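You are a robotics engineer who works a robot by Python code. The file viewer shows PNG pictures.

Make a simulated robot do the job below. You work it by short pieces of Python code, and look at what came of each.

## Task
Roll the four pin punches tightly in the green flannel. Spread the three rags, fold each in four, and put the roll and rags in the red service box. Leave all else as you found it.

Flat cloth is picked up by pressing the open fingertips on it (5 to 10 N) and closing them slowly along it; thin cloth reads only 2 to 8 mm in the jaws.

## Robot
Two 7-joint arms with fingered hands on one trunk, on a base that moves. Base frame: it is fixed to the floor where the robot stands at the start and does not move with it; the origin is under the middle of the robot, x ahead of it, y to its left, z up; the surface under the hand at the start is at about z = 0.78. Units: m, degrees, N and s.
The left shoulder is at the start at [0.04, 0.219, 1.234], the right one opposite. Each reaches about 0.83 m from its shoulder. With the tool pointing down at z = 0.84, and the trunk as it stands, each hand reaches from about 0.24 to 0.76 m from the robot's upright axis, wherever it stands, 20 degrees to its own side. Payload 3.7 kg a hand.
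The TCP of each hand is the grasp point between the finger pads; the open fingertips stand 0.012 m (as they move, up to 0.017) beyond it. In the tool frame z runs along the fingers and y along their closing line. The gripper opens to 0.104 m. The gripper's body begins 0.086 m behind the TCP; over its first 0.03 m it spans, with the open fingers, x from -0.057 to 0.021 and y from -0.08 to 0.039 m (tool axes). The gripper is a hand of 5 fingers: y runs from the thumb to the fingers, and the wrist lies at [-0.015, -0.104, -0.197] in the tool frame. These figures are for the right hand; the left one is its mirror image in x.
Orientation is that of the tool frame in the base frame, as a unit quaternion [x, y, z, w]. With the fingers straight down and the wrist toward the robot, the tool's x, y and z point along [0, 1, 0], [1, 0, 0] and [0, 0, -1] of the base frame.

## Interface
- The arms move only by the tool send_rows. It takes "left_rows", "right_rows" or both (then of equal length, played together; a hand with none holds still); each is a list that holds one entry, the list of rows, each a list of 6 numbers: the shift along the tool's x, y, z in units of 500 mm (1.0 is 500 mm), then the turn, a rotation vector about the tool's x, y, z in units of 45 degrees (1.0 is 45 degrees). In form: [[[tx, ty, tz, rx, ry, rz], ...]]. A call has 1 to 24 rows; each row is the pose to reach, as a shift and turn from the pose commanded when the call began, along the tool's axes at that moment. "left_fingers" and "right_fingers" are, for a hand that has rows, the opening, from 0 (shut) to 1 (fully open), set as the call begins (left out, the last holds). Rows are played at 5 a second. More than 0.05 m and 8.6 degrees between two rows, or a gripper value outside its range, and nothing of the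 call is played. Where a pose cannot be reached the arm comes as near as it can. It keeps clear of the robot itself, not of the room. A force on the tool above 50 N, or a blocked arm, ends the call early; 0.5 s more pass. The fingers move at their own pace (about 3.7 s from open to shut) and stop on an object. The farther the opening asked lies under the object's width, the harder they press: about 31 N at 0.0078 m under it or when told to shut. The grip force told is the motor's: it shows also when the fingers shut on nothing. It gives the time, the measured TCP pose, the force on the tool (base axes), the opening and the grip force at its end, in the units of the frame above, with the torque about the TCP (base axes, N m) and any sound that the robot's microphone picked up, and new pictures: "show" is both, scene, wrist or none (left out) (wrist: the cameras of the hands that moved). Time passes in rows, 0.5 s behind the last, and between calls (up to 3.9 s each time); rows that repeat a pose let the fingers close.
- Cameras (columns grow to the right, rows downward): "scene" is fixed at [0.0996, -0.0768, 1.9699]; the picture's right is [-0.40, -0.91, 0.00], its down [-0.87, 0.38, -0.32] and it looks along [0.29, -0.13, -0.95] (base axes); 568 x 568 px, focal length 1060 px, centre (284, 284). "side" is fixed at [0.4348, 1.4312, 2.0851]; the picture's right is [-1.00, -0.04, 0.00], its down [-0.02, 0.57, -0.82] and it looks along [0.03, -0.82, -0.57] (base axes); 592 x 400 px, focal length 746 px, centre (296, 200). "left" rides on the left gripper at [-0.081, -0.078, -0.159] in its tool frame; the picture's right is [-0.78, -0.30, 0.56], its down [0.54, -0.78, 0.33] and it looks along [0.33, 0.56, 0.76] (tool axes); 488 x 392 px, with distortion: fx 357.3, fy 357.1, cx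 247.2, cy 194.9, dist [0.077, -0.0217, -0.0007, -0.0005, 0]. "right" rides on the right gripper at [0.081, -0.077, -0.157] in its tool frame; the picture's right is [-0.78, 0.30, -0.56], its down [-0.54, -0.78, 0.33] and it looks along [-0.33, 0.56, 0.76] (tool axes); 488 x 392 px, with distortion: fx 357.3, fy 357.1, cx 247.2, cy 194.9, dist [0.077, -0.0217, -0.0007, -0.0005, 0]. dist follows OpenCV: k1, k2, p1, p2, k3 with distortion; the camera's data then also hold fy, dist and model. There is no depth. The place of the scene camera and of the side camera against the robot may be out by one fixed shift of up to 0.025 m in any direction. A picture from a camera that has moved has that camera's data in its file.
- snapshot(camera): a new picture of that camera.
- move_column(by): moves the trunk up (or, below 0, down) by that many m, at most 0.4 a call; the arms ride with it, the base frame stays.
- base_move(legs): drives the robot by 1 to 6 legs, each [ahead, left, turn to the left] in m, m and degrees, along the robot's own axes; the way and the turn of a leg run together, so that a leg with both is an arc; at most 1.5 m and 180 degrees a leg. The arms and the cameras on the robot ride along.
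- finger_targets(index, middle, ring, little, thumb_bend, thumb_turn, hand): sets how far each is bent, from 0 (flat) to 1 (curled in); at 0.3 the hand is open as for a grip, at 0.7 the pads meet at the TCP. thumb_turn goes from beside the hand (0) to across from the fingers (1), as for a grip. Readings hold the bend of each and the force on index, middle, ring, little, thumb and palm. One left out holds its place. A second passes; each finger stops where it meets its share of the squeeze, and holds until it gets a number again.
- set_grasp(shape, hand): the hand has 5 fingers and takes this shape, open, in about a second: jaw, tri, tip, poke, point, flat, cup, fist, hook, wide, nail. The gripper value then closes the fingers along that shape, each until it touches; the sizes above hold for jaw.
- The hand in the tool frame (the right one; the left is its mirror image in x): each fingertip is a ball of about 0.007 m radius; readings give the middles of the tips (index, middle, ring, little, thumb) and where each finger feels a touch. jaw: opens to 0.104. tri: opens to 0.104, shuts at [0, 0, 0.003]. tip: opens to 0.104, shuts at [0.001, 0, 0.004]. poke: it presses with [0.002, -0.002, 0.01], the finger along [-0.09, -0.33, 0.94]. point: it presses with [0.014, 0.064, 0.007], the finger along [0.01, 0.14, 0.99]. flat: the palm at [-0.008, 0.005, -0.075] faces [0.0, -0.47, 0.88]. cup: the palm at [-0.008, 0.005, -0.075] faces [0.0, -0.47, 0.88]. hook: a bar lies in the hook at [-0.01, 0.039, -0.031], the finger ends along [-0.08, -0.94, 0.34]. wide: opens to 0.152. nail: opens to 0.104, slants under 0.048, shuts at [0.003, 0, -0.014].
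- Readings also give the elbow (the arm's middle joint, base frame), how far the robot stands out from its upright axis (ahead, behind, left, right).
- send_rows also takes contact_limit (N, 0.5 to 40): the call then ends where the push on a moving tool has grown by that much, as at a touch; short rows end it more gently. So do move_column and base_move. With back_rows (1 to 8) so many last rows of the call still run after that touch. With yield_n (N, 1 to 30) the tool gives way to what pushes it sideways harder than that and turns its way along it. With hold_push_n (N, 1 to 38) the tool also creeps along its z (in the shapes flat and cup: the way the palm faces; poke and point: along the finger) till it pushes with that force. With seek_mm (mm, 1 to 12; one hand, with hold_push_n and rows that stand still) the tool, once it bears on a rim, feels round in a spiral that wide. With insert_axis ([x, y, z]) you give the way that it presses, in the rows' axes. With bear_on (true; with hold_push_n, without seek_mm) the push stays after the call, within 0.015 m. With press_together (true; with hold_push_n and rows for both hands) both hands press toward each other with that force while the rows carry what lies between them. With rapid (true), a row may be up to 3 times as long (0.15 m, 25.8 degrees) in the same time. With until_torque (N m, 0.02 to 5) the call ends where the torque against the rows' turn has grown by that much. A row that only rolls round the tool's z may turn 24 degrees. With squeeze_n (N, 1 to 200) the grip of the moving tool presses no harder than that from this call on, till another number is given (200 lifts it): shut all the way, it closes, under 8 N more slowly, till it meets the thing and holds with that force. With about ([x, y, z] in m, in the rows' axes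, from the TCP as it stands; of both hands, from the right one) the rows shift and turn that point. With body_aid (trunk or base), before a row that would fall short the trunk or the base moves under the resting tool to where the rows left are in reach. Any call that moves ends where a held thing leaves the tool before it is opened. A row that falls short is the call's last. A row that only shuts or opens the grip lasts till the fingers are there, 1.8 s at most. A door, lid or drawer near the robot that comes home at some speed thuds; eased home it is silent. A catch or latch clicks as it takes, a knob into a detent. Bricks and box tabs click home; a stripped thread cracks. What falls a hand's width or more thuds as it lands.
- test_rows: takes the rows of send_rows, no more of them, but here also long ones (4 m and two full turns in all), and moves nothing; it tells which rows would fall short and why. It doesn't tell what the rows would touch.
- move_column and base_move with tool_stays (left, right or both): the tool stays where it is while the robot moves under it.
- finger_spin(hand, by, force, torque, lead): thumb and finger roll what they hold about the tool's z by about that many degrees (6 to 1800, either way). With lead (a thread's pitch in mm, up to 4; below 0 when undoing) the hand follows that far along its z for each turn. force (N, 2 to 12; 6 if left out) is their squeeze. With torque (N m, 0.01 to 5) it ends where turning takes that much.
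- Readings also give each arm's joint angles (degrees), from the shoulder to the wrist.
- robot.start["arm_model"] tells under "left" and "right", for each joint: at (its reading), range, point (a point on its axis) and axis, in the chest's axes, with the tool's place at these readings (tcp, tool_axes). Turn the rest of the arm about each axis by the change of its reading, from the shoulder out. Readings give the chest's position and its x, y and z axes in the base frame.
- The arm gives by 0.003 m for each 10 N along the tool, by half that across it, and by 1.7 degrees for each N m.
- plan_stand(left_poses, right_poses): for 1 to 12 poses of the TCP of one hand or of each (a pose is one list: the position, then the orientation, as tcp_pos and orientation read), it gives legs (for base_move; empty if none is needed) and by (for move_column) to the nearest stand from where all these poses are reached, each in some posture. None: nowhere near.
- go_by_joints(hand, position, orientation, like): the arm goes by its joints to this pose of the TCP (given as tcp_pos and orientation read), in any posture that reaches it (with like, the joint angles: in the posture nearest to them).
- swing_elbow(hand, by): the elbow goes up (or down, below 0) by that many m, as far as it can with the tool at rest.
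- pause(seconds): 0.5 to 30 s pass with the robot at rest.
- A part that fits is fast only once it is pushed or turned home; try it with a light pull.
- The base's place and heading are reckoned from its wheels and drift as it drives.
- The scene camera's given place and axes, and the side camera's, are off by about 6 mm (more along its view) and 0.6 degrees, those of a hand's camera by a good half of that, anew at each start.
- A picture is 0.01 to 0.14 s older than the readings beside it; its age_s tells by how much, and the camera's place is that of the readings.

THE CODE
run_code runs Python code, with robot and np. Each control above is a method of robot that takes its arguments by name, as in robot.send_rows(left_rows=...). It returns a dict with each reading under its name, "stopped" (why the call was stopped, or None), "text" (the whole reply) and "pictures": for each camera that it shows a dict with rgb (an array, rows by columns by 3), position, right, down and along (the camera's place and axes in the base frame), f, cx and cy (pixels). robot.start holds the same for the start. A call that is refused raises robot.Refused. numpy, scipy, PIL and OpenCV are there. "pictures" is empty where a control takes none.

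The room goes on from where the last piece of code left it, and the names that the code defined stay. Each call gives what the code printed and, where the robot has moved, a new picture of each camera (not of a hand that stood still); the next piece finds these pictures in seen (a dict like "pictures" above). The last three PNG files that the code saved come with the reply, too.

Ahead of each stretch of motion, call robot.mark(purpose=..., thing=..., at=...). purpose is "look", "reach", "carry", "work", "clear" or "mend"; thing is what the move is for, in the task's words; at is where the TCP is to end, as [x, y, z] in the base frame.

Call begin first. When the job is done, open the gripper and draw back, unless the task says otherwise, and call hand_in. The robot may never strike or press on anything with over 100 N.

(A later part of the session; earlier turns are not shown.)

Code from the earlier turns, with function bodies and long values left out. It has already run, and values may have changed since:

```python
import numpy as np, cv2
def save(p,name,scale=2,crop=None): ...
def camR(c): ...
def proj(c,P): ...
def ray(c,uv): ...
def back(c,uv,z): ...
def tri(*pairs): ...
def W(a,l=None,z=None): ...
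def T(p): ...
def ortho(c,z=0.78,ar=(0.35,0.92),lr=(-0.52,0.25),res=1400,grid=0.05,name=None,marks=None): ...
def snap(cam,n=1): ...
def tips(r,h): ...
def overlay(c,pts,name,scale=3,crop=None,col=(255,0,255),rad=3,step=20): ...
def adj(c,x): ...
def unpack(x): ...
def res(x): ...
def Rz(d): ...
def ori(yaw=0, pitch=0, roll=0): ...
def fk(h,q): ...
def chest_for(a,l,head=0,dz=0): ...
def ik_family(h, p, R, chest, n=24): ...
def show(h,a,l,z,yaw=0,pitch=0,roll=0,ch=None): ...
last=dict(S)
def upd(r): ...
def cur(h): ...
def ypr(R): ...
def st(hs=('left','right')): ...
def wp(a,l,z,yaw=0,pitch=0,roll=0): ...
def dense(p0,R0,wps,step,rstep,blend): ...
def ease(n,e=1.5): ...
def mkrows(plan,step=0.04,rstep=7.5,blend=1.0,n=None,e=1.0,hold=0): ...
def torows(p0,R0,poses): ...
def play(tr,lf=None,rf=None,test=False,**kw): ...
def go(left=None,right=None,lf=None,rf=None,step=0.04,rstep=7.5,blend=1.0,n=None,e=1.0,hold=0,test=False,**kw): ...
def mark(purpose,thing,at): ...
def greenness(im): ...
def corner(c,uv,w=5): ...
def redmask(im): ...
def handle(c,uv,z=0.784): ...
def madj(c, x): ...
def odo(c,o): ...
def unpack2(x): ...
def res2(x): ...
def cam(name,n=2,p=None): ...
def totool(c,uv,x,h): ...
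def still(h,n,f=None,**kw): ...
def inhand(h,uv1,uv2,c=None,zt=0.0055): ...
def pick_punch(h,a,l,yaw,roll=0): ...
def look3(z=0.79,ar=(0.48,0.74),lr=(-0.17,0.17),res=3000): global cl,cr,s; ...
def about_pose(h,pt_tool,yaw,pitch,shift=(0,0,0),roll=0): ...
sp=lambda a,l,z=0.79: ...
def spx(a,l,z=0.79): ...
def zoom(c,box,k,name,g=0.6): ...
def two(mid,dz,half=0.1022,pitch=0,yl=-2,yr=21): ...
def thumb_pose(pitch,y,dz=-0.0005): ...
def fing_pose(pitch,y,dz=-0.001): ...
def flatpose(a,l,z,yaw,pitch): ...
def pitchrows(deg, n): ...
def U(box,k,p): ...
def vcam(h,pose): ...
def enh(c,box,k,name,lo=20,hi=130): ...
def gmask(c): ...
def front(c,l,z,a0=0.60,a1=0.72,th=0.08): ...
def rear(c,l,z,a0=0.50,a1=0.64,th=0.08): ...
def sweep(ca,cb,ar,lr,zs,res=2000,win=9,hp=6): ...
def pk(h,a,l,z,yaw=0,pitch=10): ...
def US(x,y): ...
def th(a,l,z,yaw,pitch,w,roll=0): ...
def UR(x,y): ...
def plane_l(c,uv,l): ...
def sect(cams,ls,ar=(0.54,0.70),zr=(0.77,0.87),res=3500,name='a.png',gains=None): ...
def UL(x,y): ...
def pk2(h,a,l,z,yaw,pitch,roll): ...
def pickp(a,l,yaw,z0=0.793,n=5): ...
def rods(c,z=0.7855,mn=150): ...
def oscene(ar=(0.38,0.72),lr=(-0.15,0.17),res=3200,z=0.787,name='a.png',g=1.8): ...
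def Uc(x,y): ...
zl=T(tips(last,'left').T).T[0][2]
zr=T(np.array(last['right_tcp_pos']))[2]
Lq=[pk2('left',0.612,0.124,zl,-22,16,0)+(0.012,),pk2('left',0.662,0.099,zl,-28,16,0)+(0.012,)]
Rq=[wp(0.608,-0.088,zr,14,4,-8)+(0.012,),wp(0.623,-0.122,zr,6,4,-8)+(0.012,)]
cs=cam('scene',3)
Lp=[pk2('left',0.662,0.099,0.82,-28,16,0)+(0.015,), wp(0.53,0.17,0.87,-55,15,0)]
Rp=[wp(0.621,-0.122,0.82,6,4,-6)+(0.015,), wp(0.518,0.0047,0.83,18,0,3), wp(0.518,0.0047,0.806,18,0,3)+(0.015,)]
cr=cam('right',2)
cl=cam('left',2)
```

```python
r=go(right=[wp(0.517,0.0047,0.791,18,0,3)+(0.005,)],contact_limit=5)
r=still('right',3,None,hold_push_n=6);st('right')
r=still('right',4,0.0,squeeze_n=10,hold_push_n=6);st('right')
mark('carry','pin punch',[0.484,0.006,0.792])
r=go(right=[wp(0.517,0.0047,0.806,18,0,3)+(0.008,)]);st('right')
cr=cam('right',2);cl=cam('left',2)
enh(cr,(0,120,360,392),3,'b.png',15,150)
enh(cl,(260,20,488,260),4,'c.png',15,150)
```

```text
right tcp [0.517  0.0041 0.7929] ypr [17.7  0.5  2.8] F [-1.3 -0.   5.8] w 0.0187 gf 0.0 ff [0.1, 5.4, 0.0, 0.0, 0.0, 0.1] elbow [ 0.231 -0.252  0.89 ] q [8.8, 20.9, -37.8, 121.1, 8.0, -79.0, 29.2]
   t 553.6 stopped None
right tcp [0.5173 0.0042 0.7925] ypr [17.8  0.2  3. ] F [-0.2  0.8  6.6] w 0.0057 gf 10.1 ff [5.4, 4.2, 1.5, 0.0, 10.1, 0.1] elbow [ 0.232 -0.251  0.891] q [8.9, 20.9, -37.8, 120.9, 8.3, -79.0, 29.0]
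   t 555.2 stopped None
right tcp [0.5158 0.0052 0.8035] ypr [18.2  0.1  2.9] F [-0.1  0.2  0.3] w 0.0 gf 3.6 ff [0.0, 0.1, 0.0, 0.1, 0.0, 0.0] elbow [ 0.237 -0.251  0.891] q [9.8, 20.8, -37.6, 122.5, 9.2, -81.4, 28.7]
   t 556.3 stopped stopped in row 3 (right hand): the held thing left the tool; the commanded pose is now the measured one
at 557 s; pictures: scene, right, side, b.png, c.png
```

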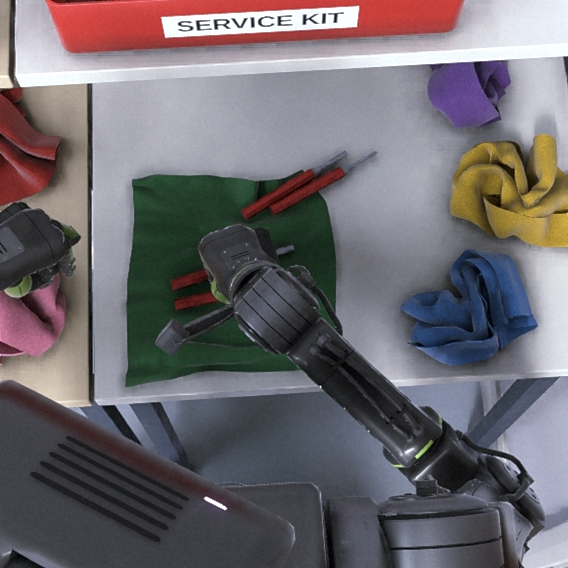

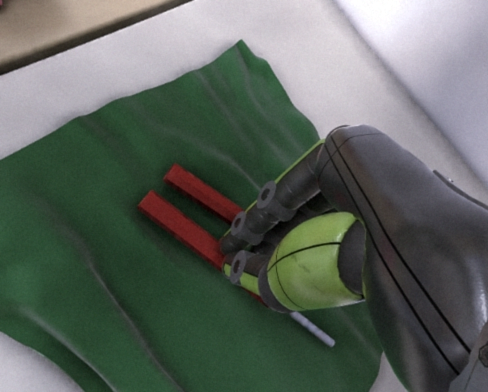

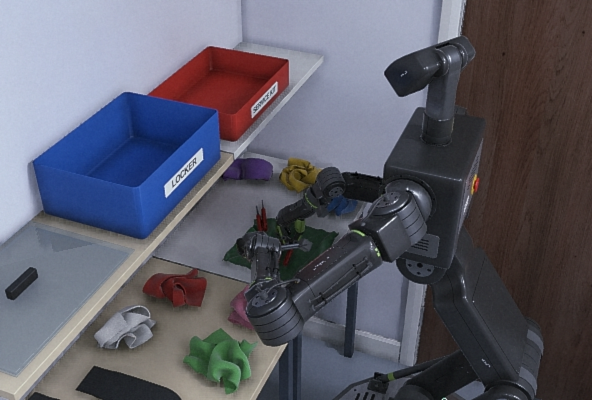

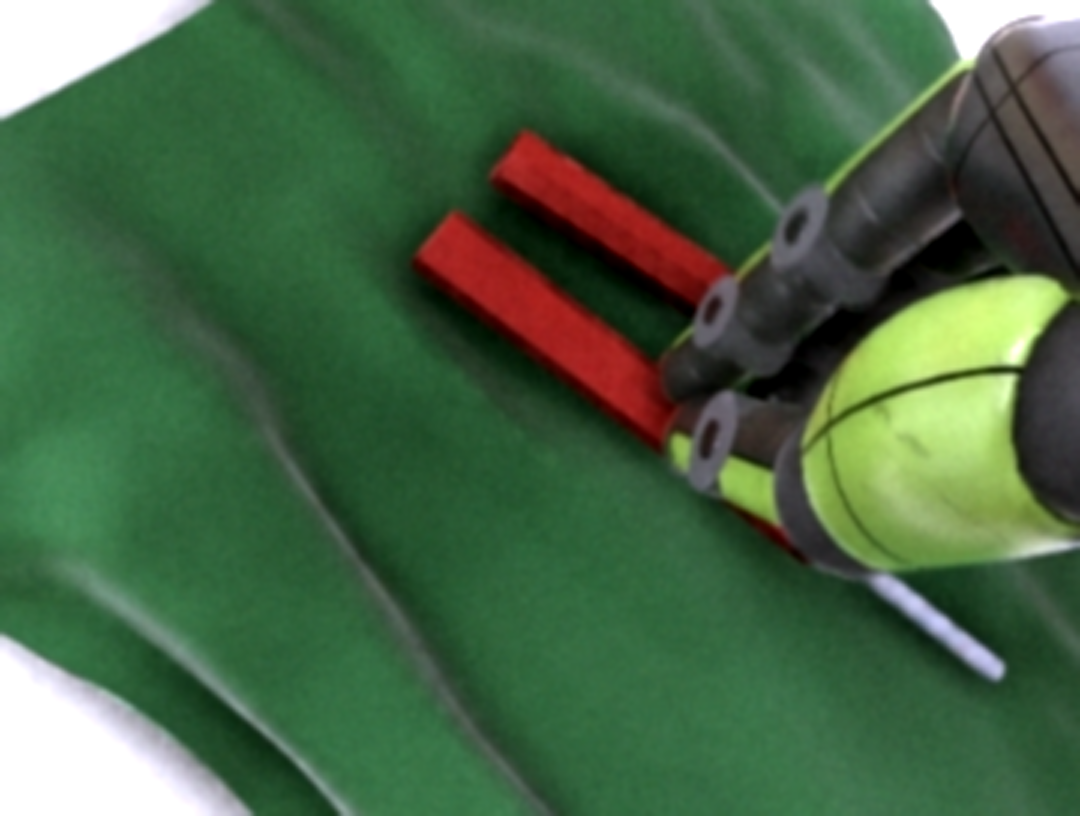

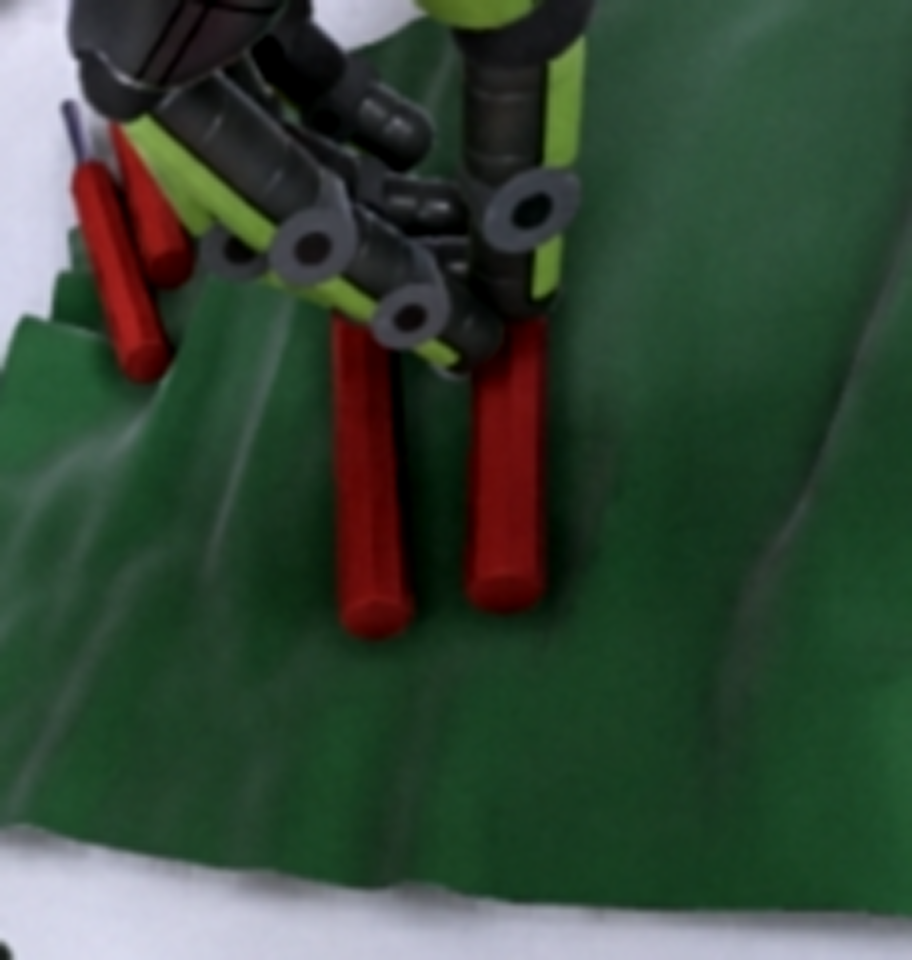

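```python
rods(cr);rods(cl)
cs=cam('scene',3);rods(cs)
oscene((0.40,0.72),(-0.2,0.14),3000,0.7855,'a.png')
```

```text
1 [ 164  164   80   58 1507] {'c': array([0.538 , 0.0409]), 'ang': np.float64(106.6), 'len': np.float64(0.0513), 'wid': np.float64(0.0129)}
2 [ 138  191   89   78 2286] {'c': array([0.5113, 0.0338]), 'ang': np.float64(98.2), 'len': np.float64(0.0575), 'wid': np.float64(0.0139)}
1 [288  51  19  38 322] {'c': array([ 0.6448, -0.1009]), 'ang': np.float64(121.6), 'len': np.float64(0.0909), 'wid': np.float64(0.0117)}
2 [278  60  23  55 599] {'c': array([ 0.6458, -0.075 ]), 'ang': np.float64(120.3), 'len': np.float64(0.1184), 'wid': np.float64(0.0125)}
3 [ 343   99   20   80 1111] {'c': array([0.5456, 0.0197]), 'ang': np.float64(107.0), 'len': np.float64(0.0942), 'wid': np.float64(0.0128)}
4 [ 377  100   19   72 1067] {'c': array([0.5132, 0.0272]), 'ang': np.float64(98.1), 'len': np.float64(0.0687), 'wid': np.float64(0.0125)}
5 [  70  345   96   47 2121] {'c': array([0.723 , 0.2609]), 'ang': np.float64(6.3), 'len': np.float64(0.1413), 'wid': np.float64(0.0328)}
7 [338 382  39  10 216] {'c': array([0.4994, 0.2056]), 'ang': np.float64(22.9), 'len': np.float64(0.022), 'wid': np.float64(0.0035)}
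1 [   46     0   417    53 12962] {'c': array([ 0.8834, -0.0504]), 'ang': np.float64(87.8), 'len': np.float64(0.5189), 'wid': np.float64(0.0683)}
2 [   0   88   59  118 4098] {'c': array([0.7297, 0.2464]), 'ang': np.float64(9.3), 'len': np.float64(0.1501), 'wid': np.float64(0.0669)}
7 [ 242  167  102   52 1779] {'c': array([ 0.6424, -0.0829]), 'ang': np.float64(112.1), 'len': np.float64(0.1306), 'wid': np.float64(0.0295)}
8 [171 269  37  22 388] {'c': array([0.5391, 0.0455]), 'ang': np.float64(106.4), 'len': np.float64(0.0426), 'wid': np.float64(0.0126)}
11 [174 292  44  18 440] {'c': array([0.5128, 0.0393]), 'ang': np.float64(98.3), 'len': np.float64(0.0481), 'wid': np.float64(0.013)}
at 557 s; pictures: a.png
```

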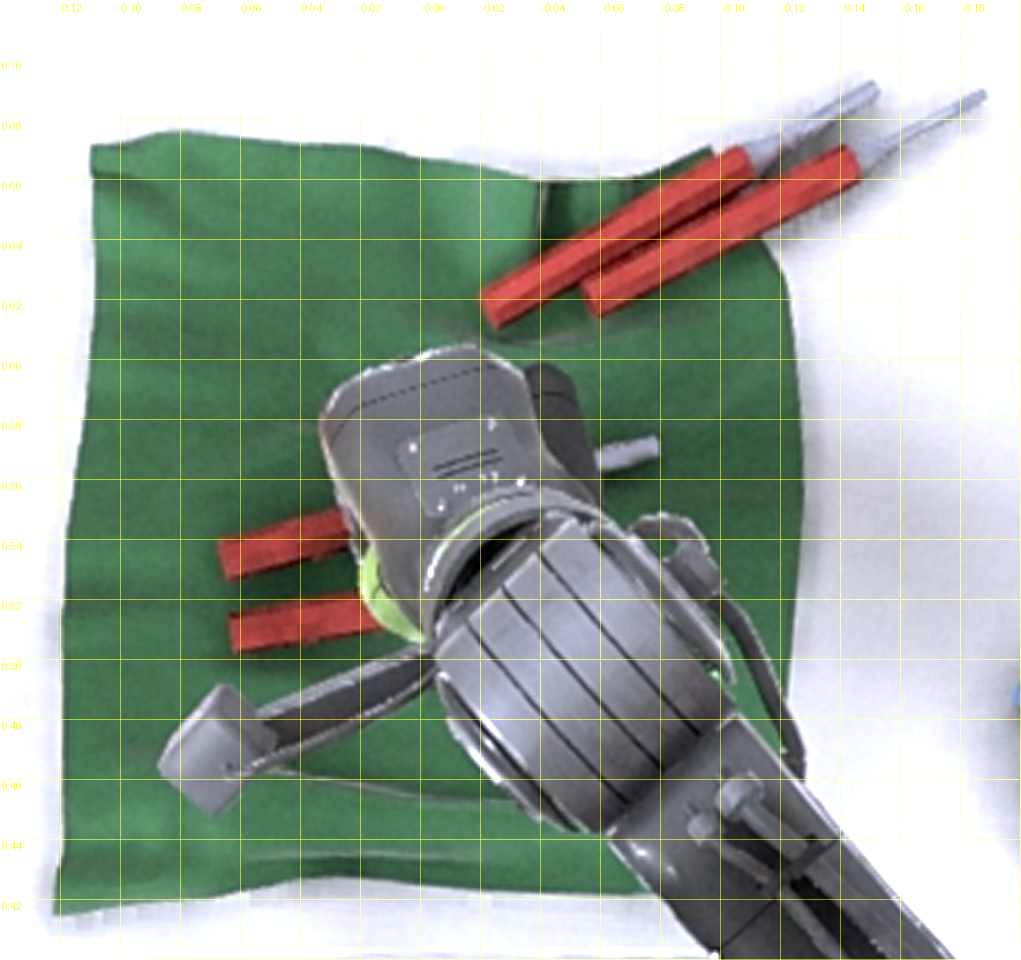

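```python
mark('reach','pin punch',[0.549,0.007,0.791])
r=go(right=[wp(0.520,0.005,0.812,18,0,3)+(0.01,),wp(0.549,0.007,0.812,19,0,3)+(0.015,),wp(0.549,0.007,0.804,19,0,3)+(0.008,)],rf=0.16)
r=go(right=[wp(0.549,0.007,0.7905,19,0,3)+(0.005,)],contact_limit=5)
r=still('right',3,None,hold_push_n=6);st('right')
zz=T(np.array(last['right_tcp_pos']))[2]
if zz<0.7912:
    r=still('right',4,0.0,squeeze_n=10,hold_push_n=6);st('right')
cr=cam('right',2);cl=cam('left',2)
enh(cr,(0,120,360,392),3,'b.png',15,150)
enh(cl,(260,20,488,260),4,'c.png',15,150)
```

```text
right tcp [0.5482 0.0065 0.7897] ypr [19.3  0.1  2.9] F [-0.6  0.1  6.5] w 0.0177 gf 0.1 ff [0.1, 0.0, 0.1, 0.1, 0.0, 0.1] elbow [ 0.254 -0.244  0.894] q [13.2, 19.5, -36.9, 114.8, 11.9, -77.1, 25.8]
   t 560.6 stopped None
right tcp [0.5488 0.0063 0.7902] ypr [19.3 -0.   2.9] F [-1.  -0.3  6.3] w 0.0047 gf 9.8 ff [6.2, 2.5, 1.4, 0.1, 10.4, 0.1] elbow [ 0.255 -0.243  0.894] q [13.4, 19.5, -36.9, 114.7, 12.0, -77.2, 25.7]
   t 562.4 stopped None
at 562 s; pictures: scene, right, side, b.png, c.png
```

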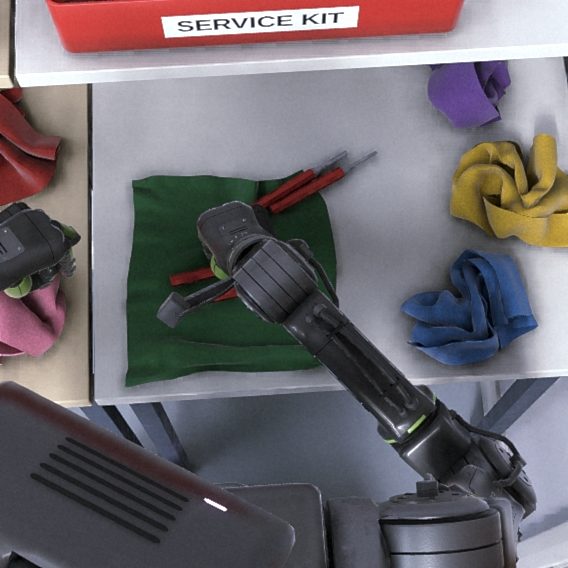

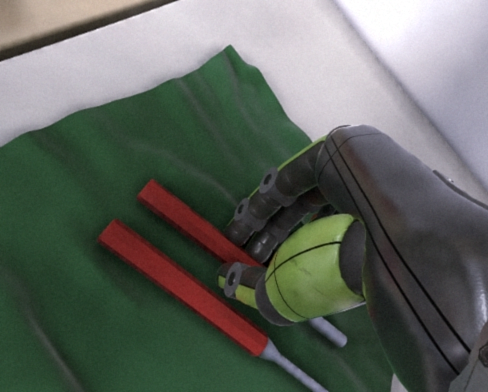

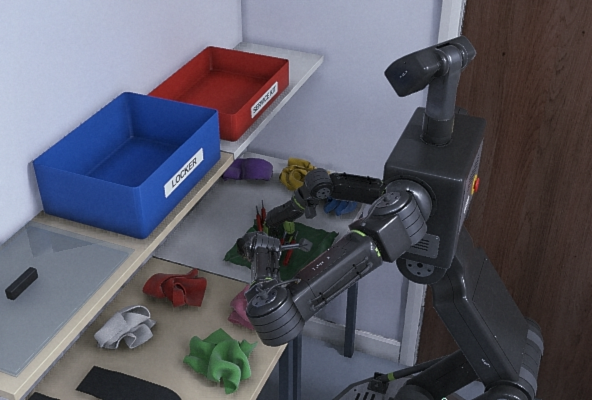

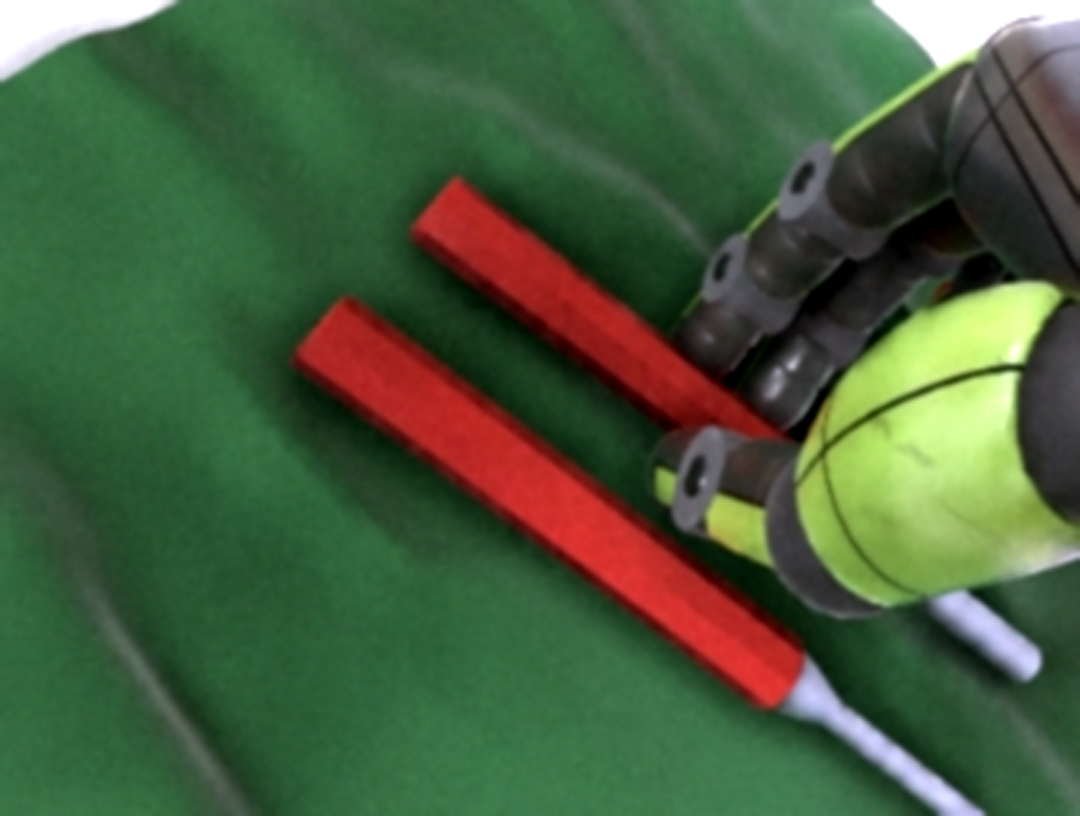

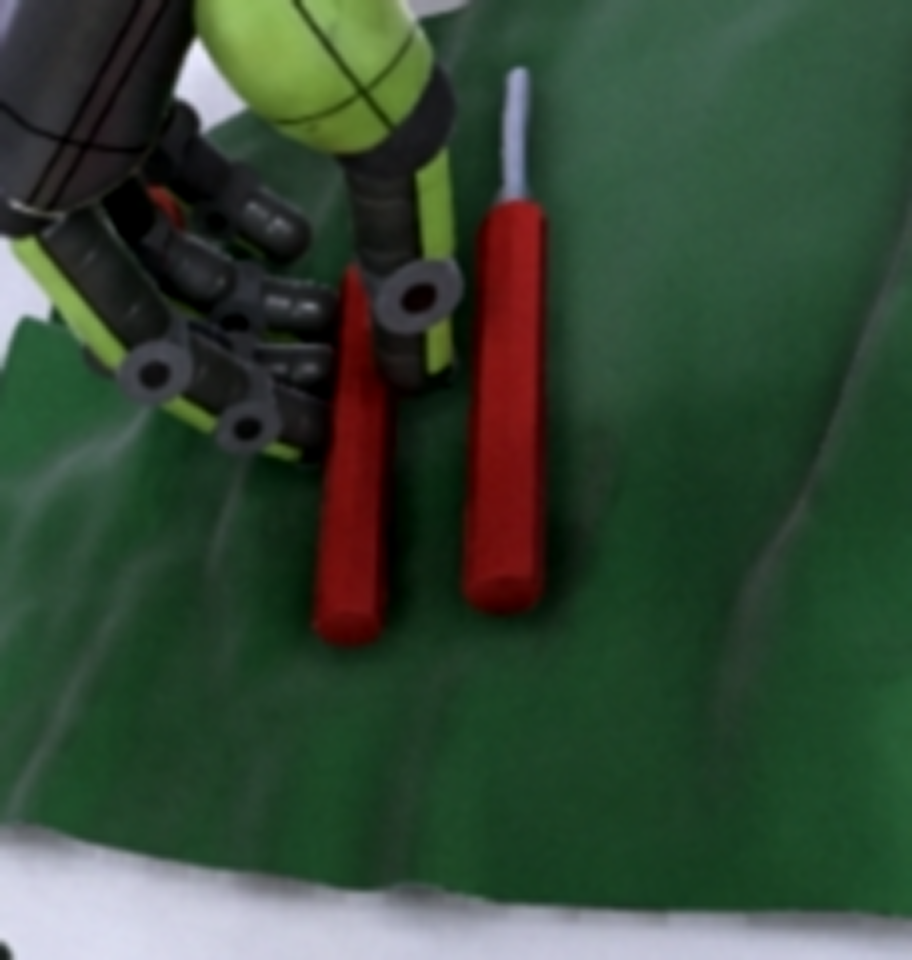

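```python
mark('carry','pin punch',[0.484,0.006,0.792])
r=go(right=[wp(0.549,0.007,0.812,19,0,3)+(0.008,),wp(0.484,0.005,0.812,4,0,3)+(0.02,),wp(0.483,0.005,0.799,4,0,3)+(0.008,)]);st('right')
cr=cam('right',2);cl=cam('left',2);cs=cam('scene',2)
rods(cr,0.7935);rods(cl,0.7935);rods(cs,0.7935)
enh(cr,(0,120,360,392),3,'b.png',15,150)
enh(cl,(260,20,488,260),4,'c.png',15,150)
```

```text
right tcp [0.4832 0.0059 0.7965] ypr [ 4.2 -0.1  3.3] F [-0.2  0.2 -0.7] w 0.0044 gf 10.4 ff [6.3, 2.5, 1.3, 0.0, 10.3, 0.0] elbow [ 0.197 -0.228  0.878] q [2.3, 16.5, -40.1, 126.8, -7.0, -87.1, 40.5]
   t 564.7 stopped None
2 [ 162  163   80   50 1478] {'c': array([0.5059, 0.0399]), 'ang': np.float64(100.4), 'len': np.float64(0.0466), 'wid': np.float64(0.0119)}
3 [ 138  178  122   88 3004] {'c': array([0.4827, 0.03  ]), 'ang': np.float64(86.2), 'len': np.float64(0.0741), 'wid': np.float64(0.0141)}
1 [ 278   40   29   76 1188] {'c': array([ 0.6367, -0.0809]), 'ang': np.float64(113.6), 'len': np.float64(0.1444), 'wid': np.float64(0.0284)}
2 [ 401   55   40  115 1827] {'c': array([0.4844, 0.0164]), 'ang': np.float64(87.2), 'len': np.float64(0.1026), 'wid': np.float64(0.0131)}
3 [ 376  101   19   72 1096] {'c': array([0.5107, 0.0323]), 'ang': np.float64(101.2), 'len': np.float64(0.0714), 'wid': np.float64(0.0118)}
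4 [ 78 345  46  30 728] {'c': array([0.7446, 0.2566]), 'ang': np.float64(9.2), 'len': np.float64(0.071), 'wid': np.float64(0.0225)}
5 [  70  367   97   25 1453] {'c': array([0.708 , 0.2633]), 'ang': np.float64(15.1), 'len': np.float64(0.1335), 'wid': np.float64(0.0162)}
6 [334 383  41   9 197] {'c': array([0.497 , 0.2066]), 'ang': np.float64(22.7), 'len': np.float64(0.0219), 'wid': np.float64(0.0031)}
1 [   46     0   417    53 12957] {'c': array([ 0.8783, -0.0504]), 'ang': np.float64(87.8), 'len': np.float64(0.5152), 'wid': np.float64(0.0678)}
2 [   0   88   59  118 4085] {'c': array([0.7255, 0.2445]), 'ang': np.float64(9.3), 'len': np.float64(0.1491), 'wid': np.float64(0.0663)}
7 [ 242  167  103   52 1785] {'c': array([ 0.6389, -0.0827]), 'ang': np.float64(112.1), 'len': np.float64(0.1299), 'wid': np.float64(0.0294)}
9 [174 293  35  16 341] {'c': array([0.5103, 0.0434]), 'ang': np.float64(98.8), 'len': np.float64(0.0378), 'wid': np.float64(0.0122)}
15 [170 315  37  11 382] {'c': array([0.4867, 0.0476]), 'ang': np.float64(84.6), 'len': np.float64(0.0416), 'wid': np.float64(0.0121)}
at 565 s; pictures: scene, right, side, b.png, c.png
```

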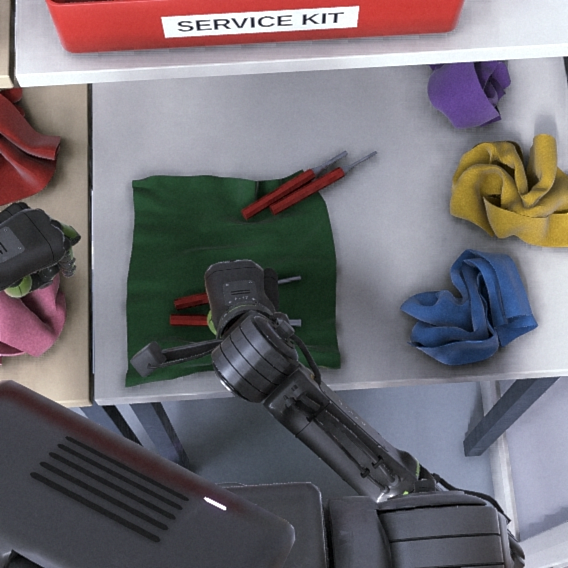

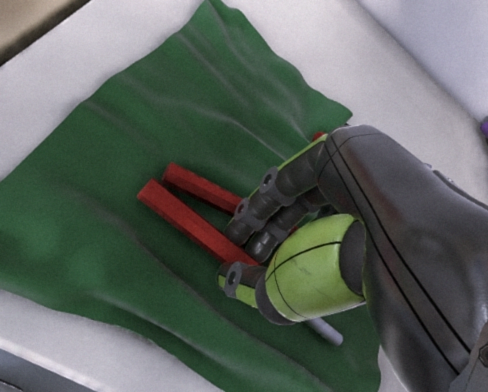

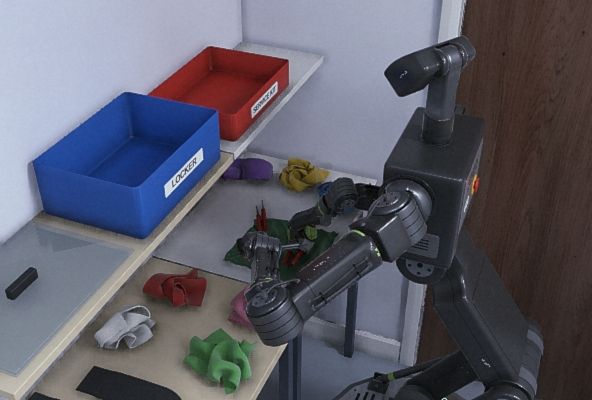

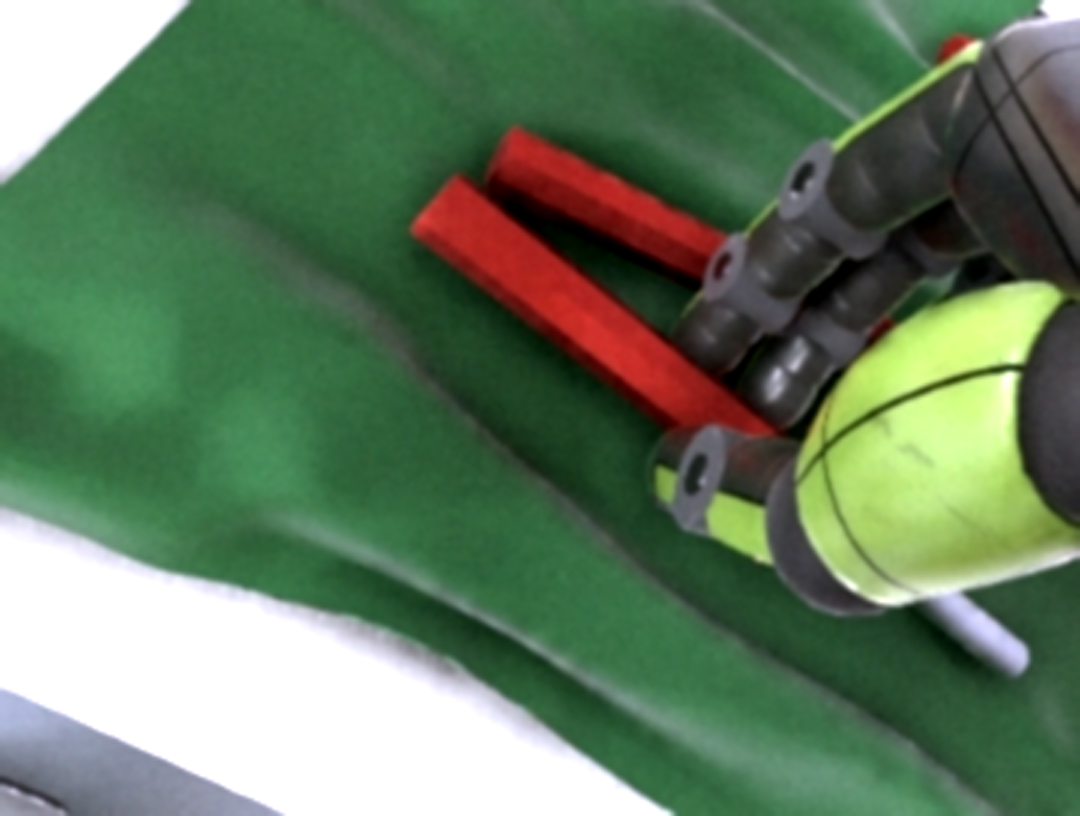

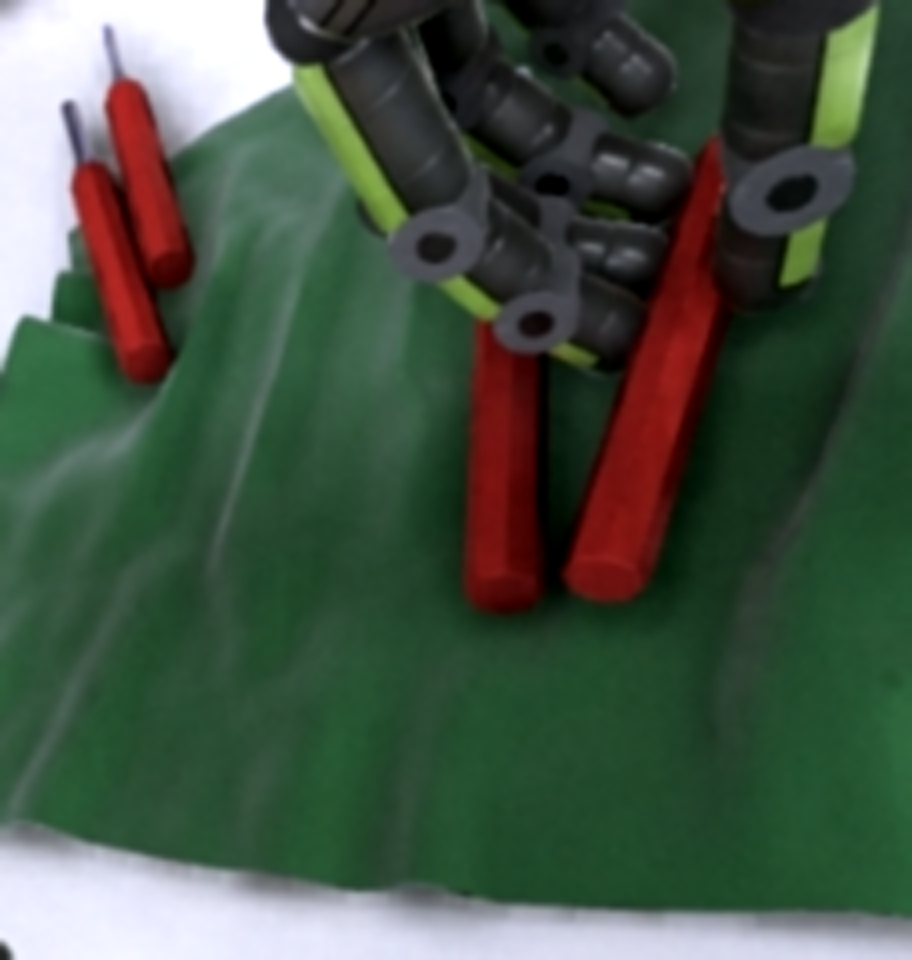

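```python
r=go(right=[wp(0.4835,0.005,0.7915,6.5,0,3)+(0.004,)],contact_limit=4);st('right')
mark('reach','pin punch',[0.517,0.006,0.791])
r=go(right=[wp(0.482,0.005,0.792,6.5,0,3)+(0.001,)],rf=0.16,hold=1);st('right')
r=go(right=[wp(0.482,0.005,0.812,6.5,0,3)+(0.01,),wp(0.517,0.0056,0.812,14,0,3)+(0.02,),wp(0.517,0.0056,0.804,14,0,3)+(0.008,)]);st('right')
cr=cam('right',2);cl=cam('left',2);cs=cam('scene',2)
rods(cr);rods(cl)
enh(cr,(0,120,360,392),3,'b.png',15,150)
enh(cl,(260,20,488,260),4,'c.png',15,150)
```

```text
right tcp [0.4831 0.0044 0.7919] ypr [6.2 0.2 3. ] F [-0.1  0.6  0.2] w 0.0044 gf 10.0 ff [6.4, 2.5, 1.8, 0.1, 10.2, 0.1] elbow [ 0.196 -0.234  0.88 ] q [2.1, 17.8, -40.1, 126.4, -5.7, -85.0, 39.4]
   t 565.8 stopped None
right tcp [0.4817 0.0052 0.7922] ypr [6.2 0.2 3. ] F [-0.4  0.3  0.6] w 0.0177 gf 0.0 ff [0.0, 0.3, 0.0, 0.0, 0.0, 0.1] elbow [ 0.195 -0.234  0.88 ] q [2.0, 17.7, -40.2, 126.6, -6.0, -85.0, 39.5]
   t 566.8 stopped None
right tcp [0.5175 0.0057 0.8036] ypr [14.1  0.   2.8] F [-0.4  0.5  0.6] w 0.0177 gf 0.1 ff [0.0, 0.0, 0.1, 0.0, 0.1, 0.1] elbow [ 0.233 -0.239  0.887] q [9.1, 18.6, -37.4, 122.4, 5.3, -83.4, 31.2]
   t 568.5 stopped None
1 [ 134  199  133   78 2815] {'c': array([0.516 , 0.0206]), 'ang': np.float64(103.0), 'len': np.float64(0.0839), 'wid': np.float64(0.0134)}
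2 [  90  228  161  135 4936] {'c': array([0.4827, 0.0156]), 'ang': np.float64(92.1), 'len': np.float64(0.0996), 'wid': np.float64(0.0127)}
1 [ 414   57   33  115 2041] {'c': array([0.4836, 0.01  ]), 'ang': np.float64(92.0), 'len': np.float64(0.1084), 'wid': np.float64(0.0118)}
2 [278  61  23  54 588] {'c': array([ 0.6461, -0.0753]), 'ang': np.float64(120.2), 'len': np.float64(0.117), 'wid': np.float64(0.0125)}
3 [ 375   72   19  100 1569] {'c': array([0.5194, 0.0069]), 'ang': np.float64(101.2), 'len': np.float64(0.1092), 'wid': np.float64(0.0121)}
5 [  70  345   97   47 2112] {'c': array([0.7231, 0.2609]), 'ang': np.float64(6.0), 'len': np.float64(0.1417), 'wid': np.float64(0.0325)}
10 [338 384  38   8 203] {'c': array([0.4997, 0.2058]), 'ang': np.float64(21.9), 'len': np.float64(0.021), 'wid': np.float64(0.0032)}
at 568 s; pictures: scene, right, side, b.png, c.png
```

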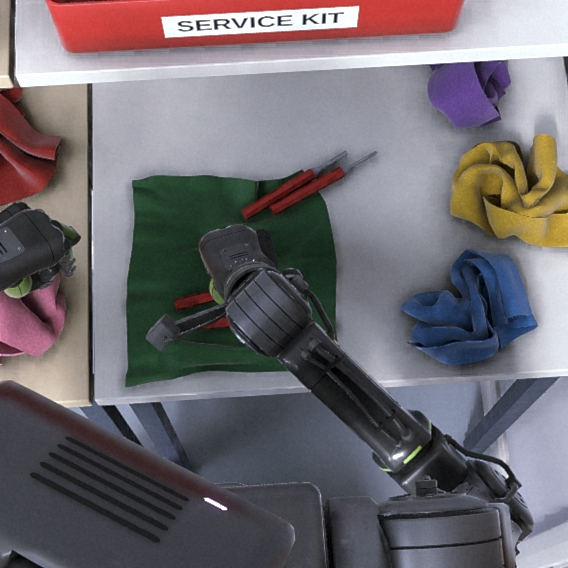

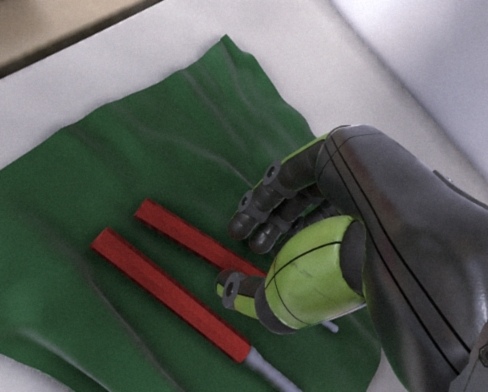

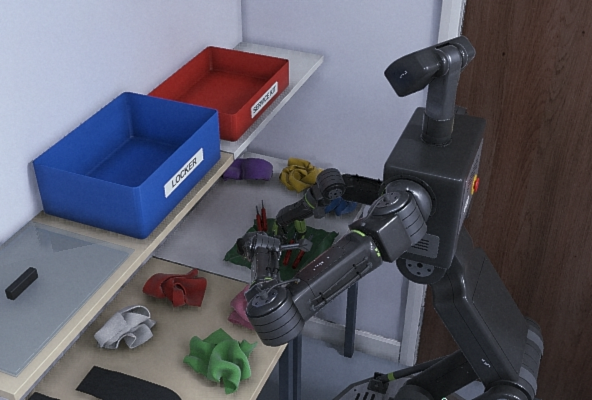

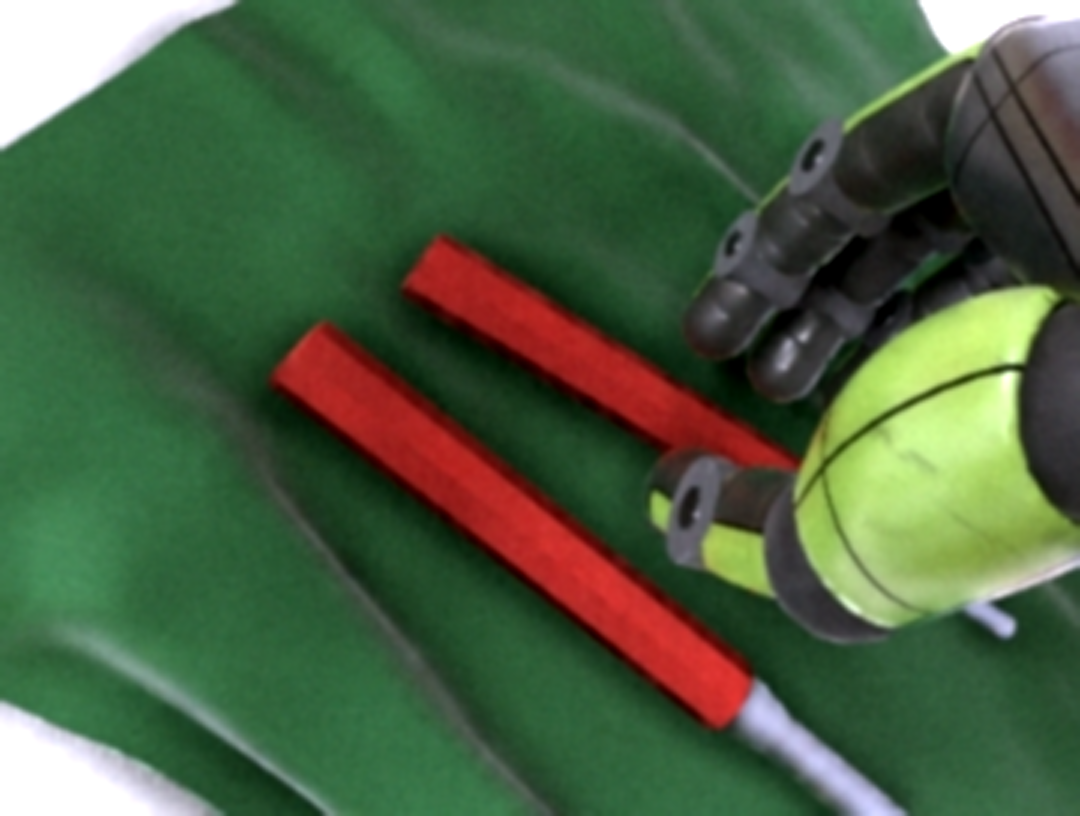

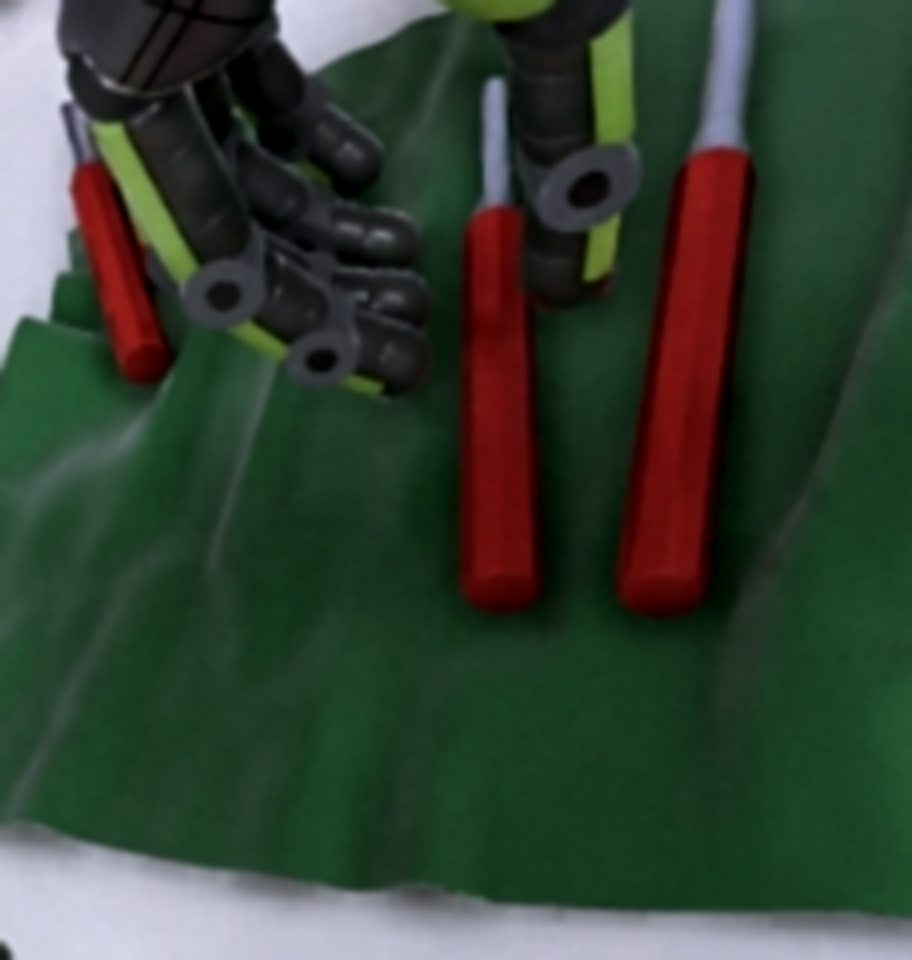

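```python
r=go(right=[wp(0.519,0.0056,0.7905,18,0,3)+(0.005,)],contact_limit=5)
r=still('right',3,None,hold_push_n=6);st('right')
zz=T(np.array(last['right_tcp_pos']))[2]
if zz<0.7912:
    r=still('right',4,0.0,squeeze_n=10,hold_push_n=6);st('right')
    mark('carry','pin punch',[0.497,0.006,0.803])
    r=go(right=[wp(0.519,0.0056,0.810,18,0,3)+(0.008,),wp(0.4975,0.0056,0.810,9.5,0,3)+(0.012,),wp(0.4975,0.0056,0.8055,9.5,0,3)+(0.004,)]);st('right')
cr=cam('right',2);cl=cam('left',2);cs=cam('scene',2)
rods(cr,0.80);rods(cl,0.80)
enh(cr,(0,120,360,392),3,'b.png',15,150)
enh(cl,(300,20,488,220),5,'c.png',15,150)
```

```text
right tcp [0.5191 0.0055 0.7902] ypr [18.1 -0.2  3.2] F [-0.6 -0.1  6.1] w 0.0174 gf 0.0 ff [0.0, 0.0, 0.1, 0.0, 0.0, 0.0] elbow [ 0.232 -0.248  0.89 ] q [9.0, 20.3, -37.4, 120.0, 8.8, -78.9, 28.1]
   t 570.6 stopped None
right tcp [0.5193 0.0059 0.7907] ypr [18.1 -0.1  3.2] F [-0.7  0.1  5.7] w 0.0036 gf 9.9 ff [6.9, 2.1, 2.2, 0.1, 10.7, 0.0] elbow [ 0.232 -0.248  0.89 ] q [9.0, 20.3, -37.3, 120.1, 8.9, -78.9, 28.1]
   t 572.1 stopped None
right tcp [0.497  0.0053 0.8035] ypr [ 9.5 -0.   3. ] F [-0.5  0.4  1.8] w 0.0036 gf 10.5 ff [7.2, 2.2, 1.9, 0.0, 13.8, 0.0] elbow [ 0.213 -0.234  0.882] q [5.3, 17.6, -38.4, 125.8, -0.9, -85.9, 35.5]
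   t 573.7 stopped None
1 [ 146  184  115   81 2769] {'c': array([0.4953, 0.0277]), 'ang': np.float64(91.4), 'len': np.float64(0.0693), 'wid': np.float64(0.0142)}
2 [ 115  209  152  114 3046] {'c': array([0.4755, 0.0201]), 'ang': np.float64(90.9), 'len': np.float64(0.0909), 'wid': np.float64(0.0114)}
1 [ 278   39   29   76 1148] {'c': array([ 0.6293, -0.0717]), 'ang': np.float64(113.2), 'len': np.float64(0.1393), 'wid': np.float64(0.0277)}
2 [ 384   49   32  114 1624] {'c': array([0.4978, 0.0118]), 'ang': np.float64(92.0), 'len': np.float64(0.1061), 'wid': np.float64(0.0133)}
3 [ 415   66   30  106 1433] {'c': array([0.4766, 0.031 ]), 'ang': np.float64(91.4), 'len': np.float64(0.0886), 'wid': np.float64(0.0106)}
4 [ 78 345  46  30 708] {'c': array([0.7339, 0.2555]), 'ang': np.float64(9.5), 'len': np.float64(0.0673), 'wid': np.float64(0.0219)}
6 [  70  367   97   25 1399] {'c': array([0.6979, 0.2619]), 'ang': np.float64(14.9), 'len': np.float64(0.1291), 'wid': np.float64(0.0159)}
8 [329 382  52  10 229] {'c': array([0.4937, 0.2068]), 'ang': np.float64(23.0), 'len': np.float64(0.0268), 'wid': np.float64(0.0032)}
at 574 s; pictures: scene, right, side, b.png, c.png
```

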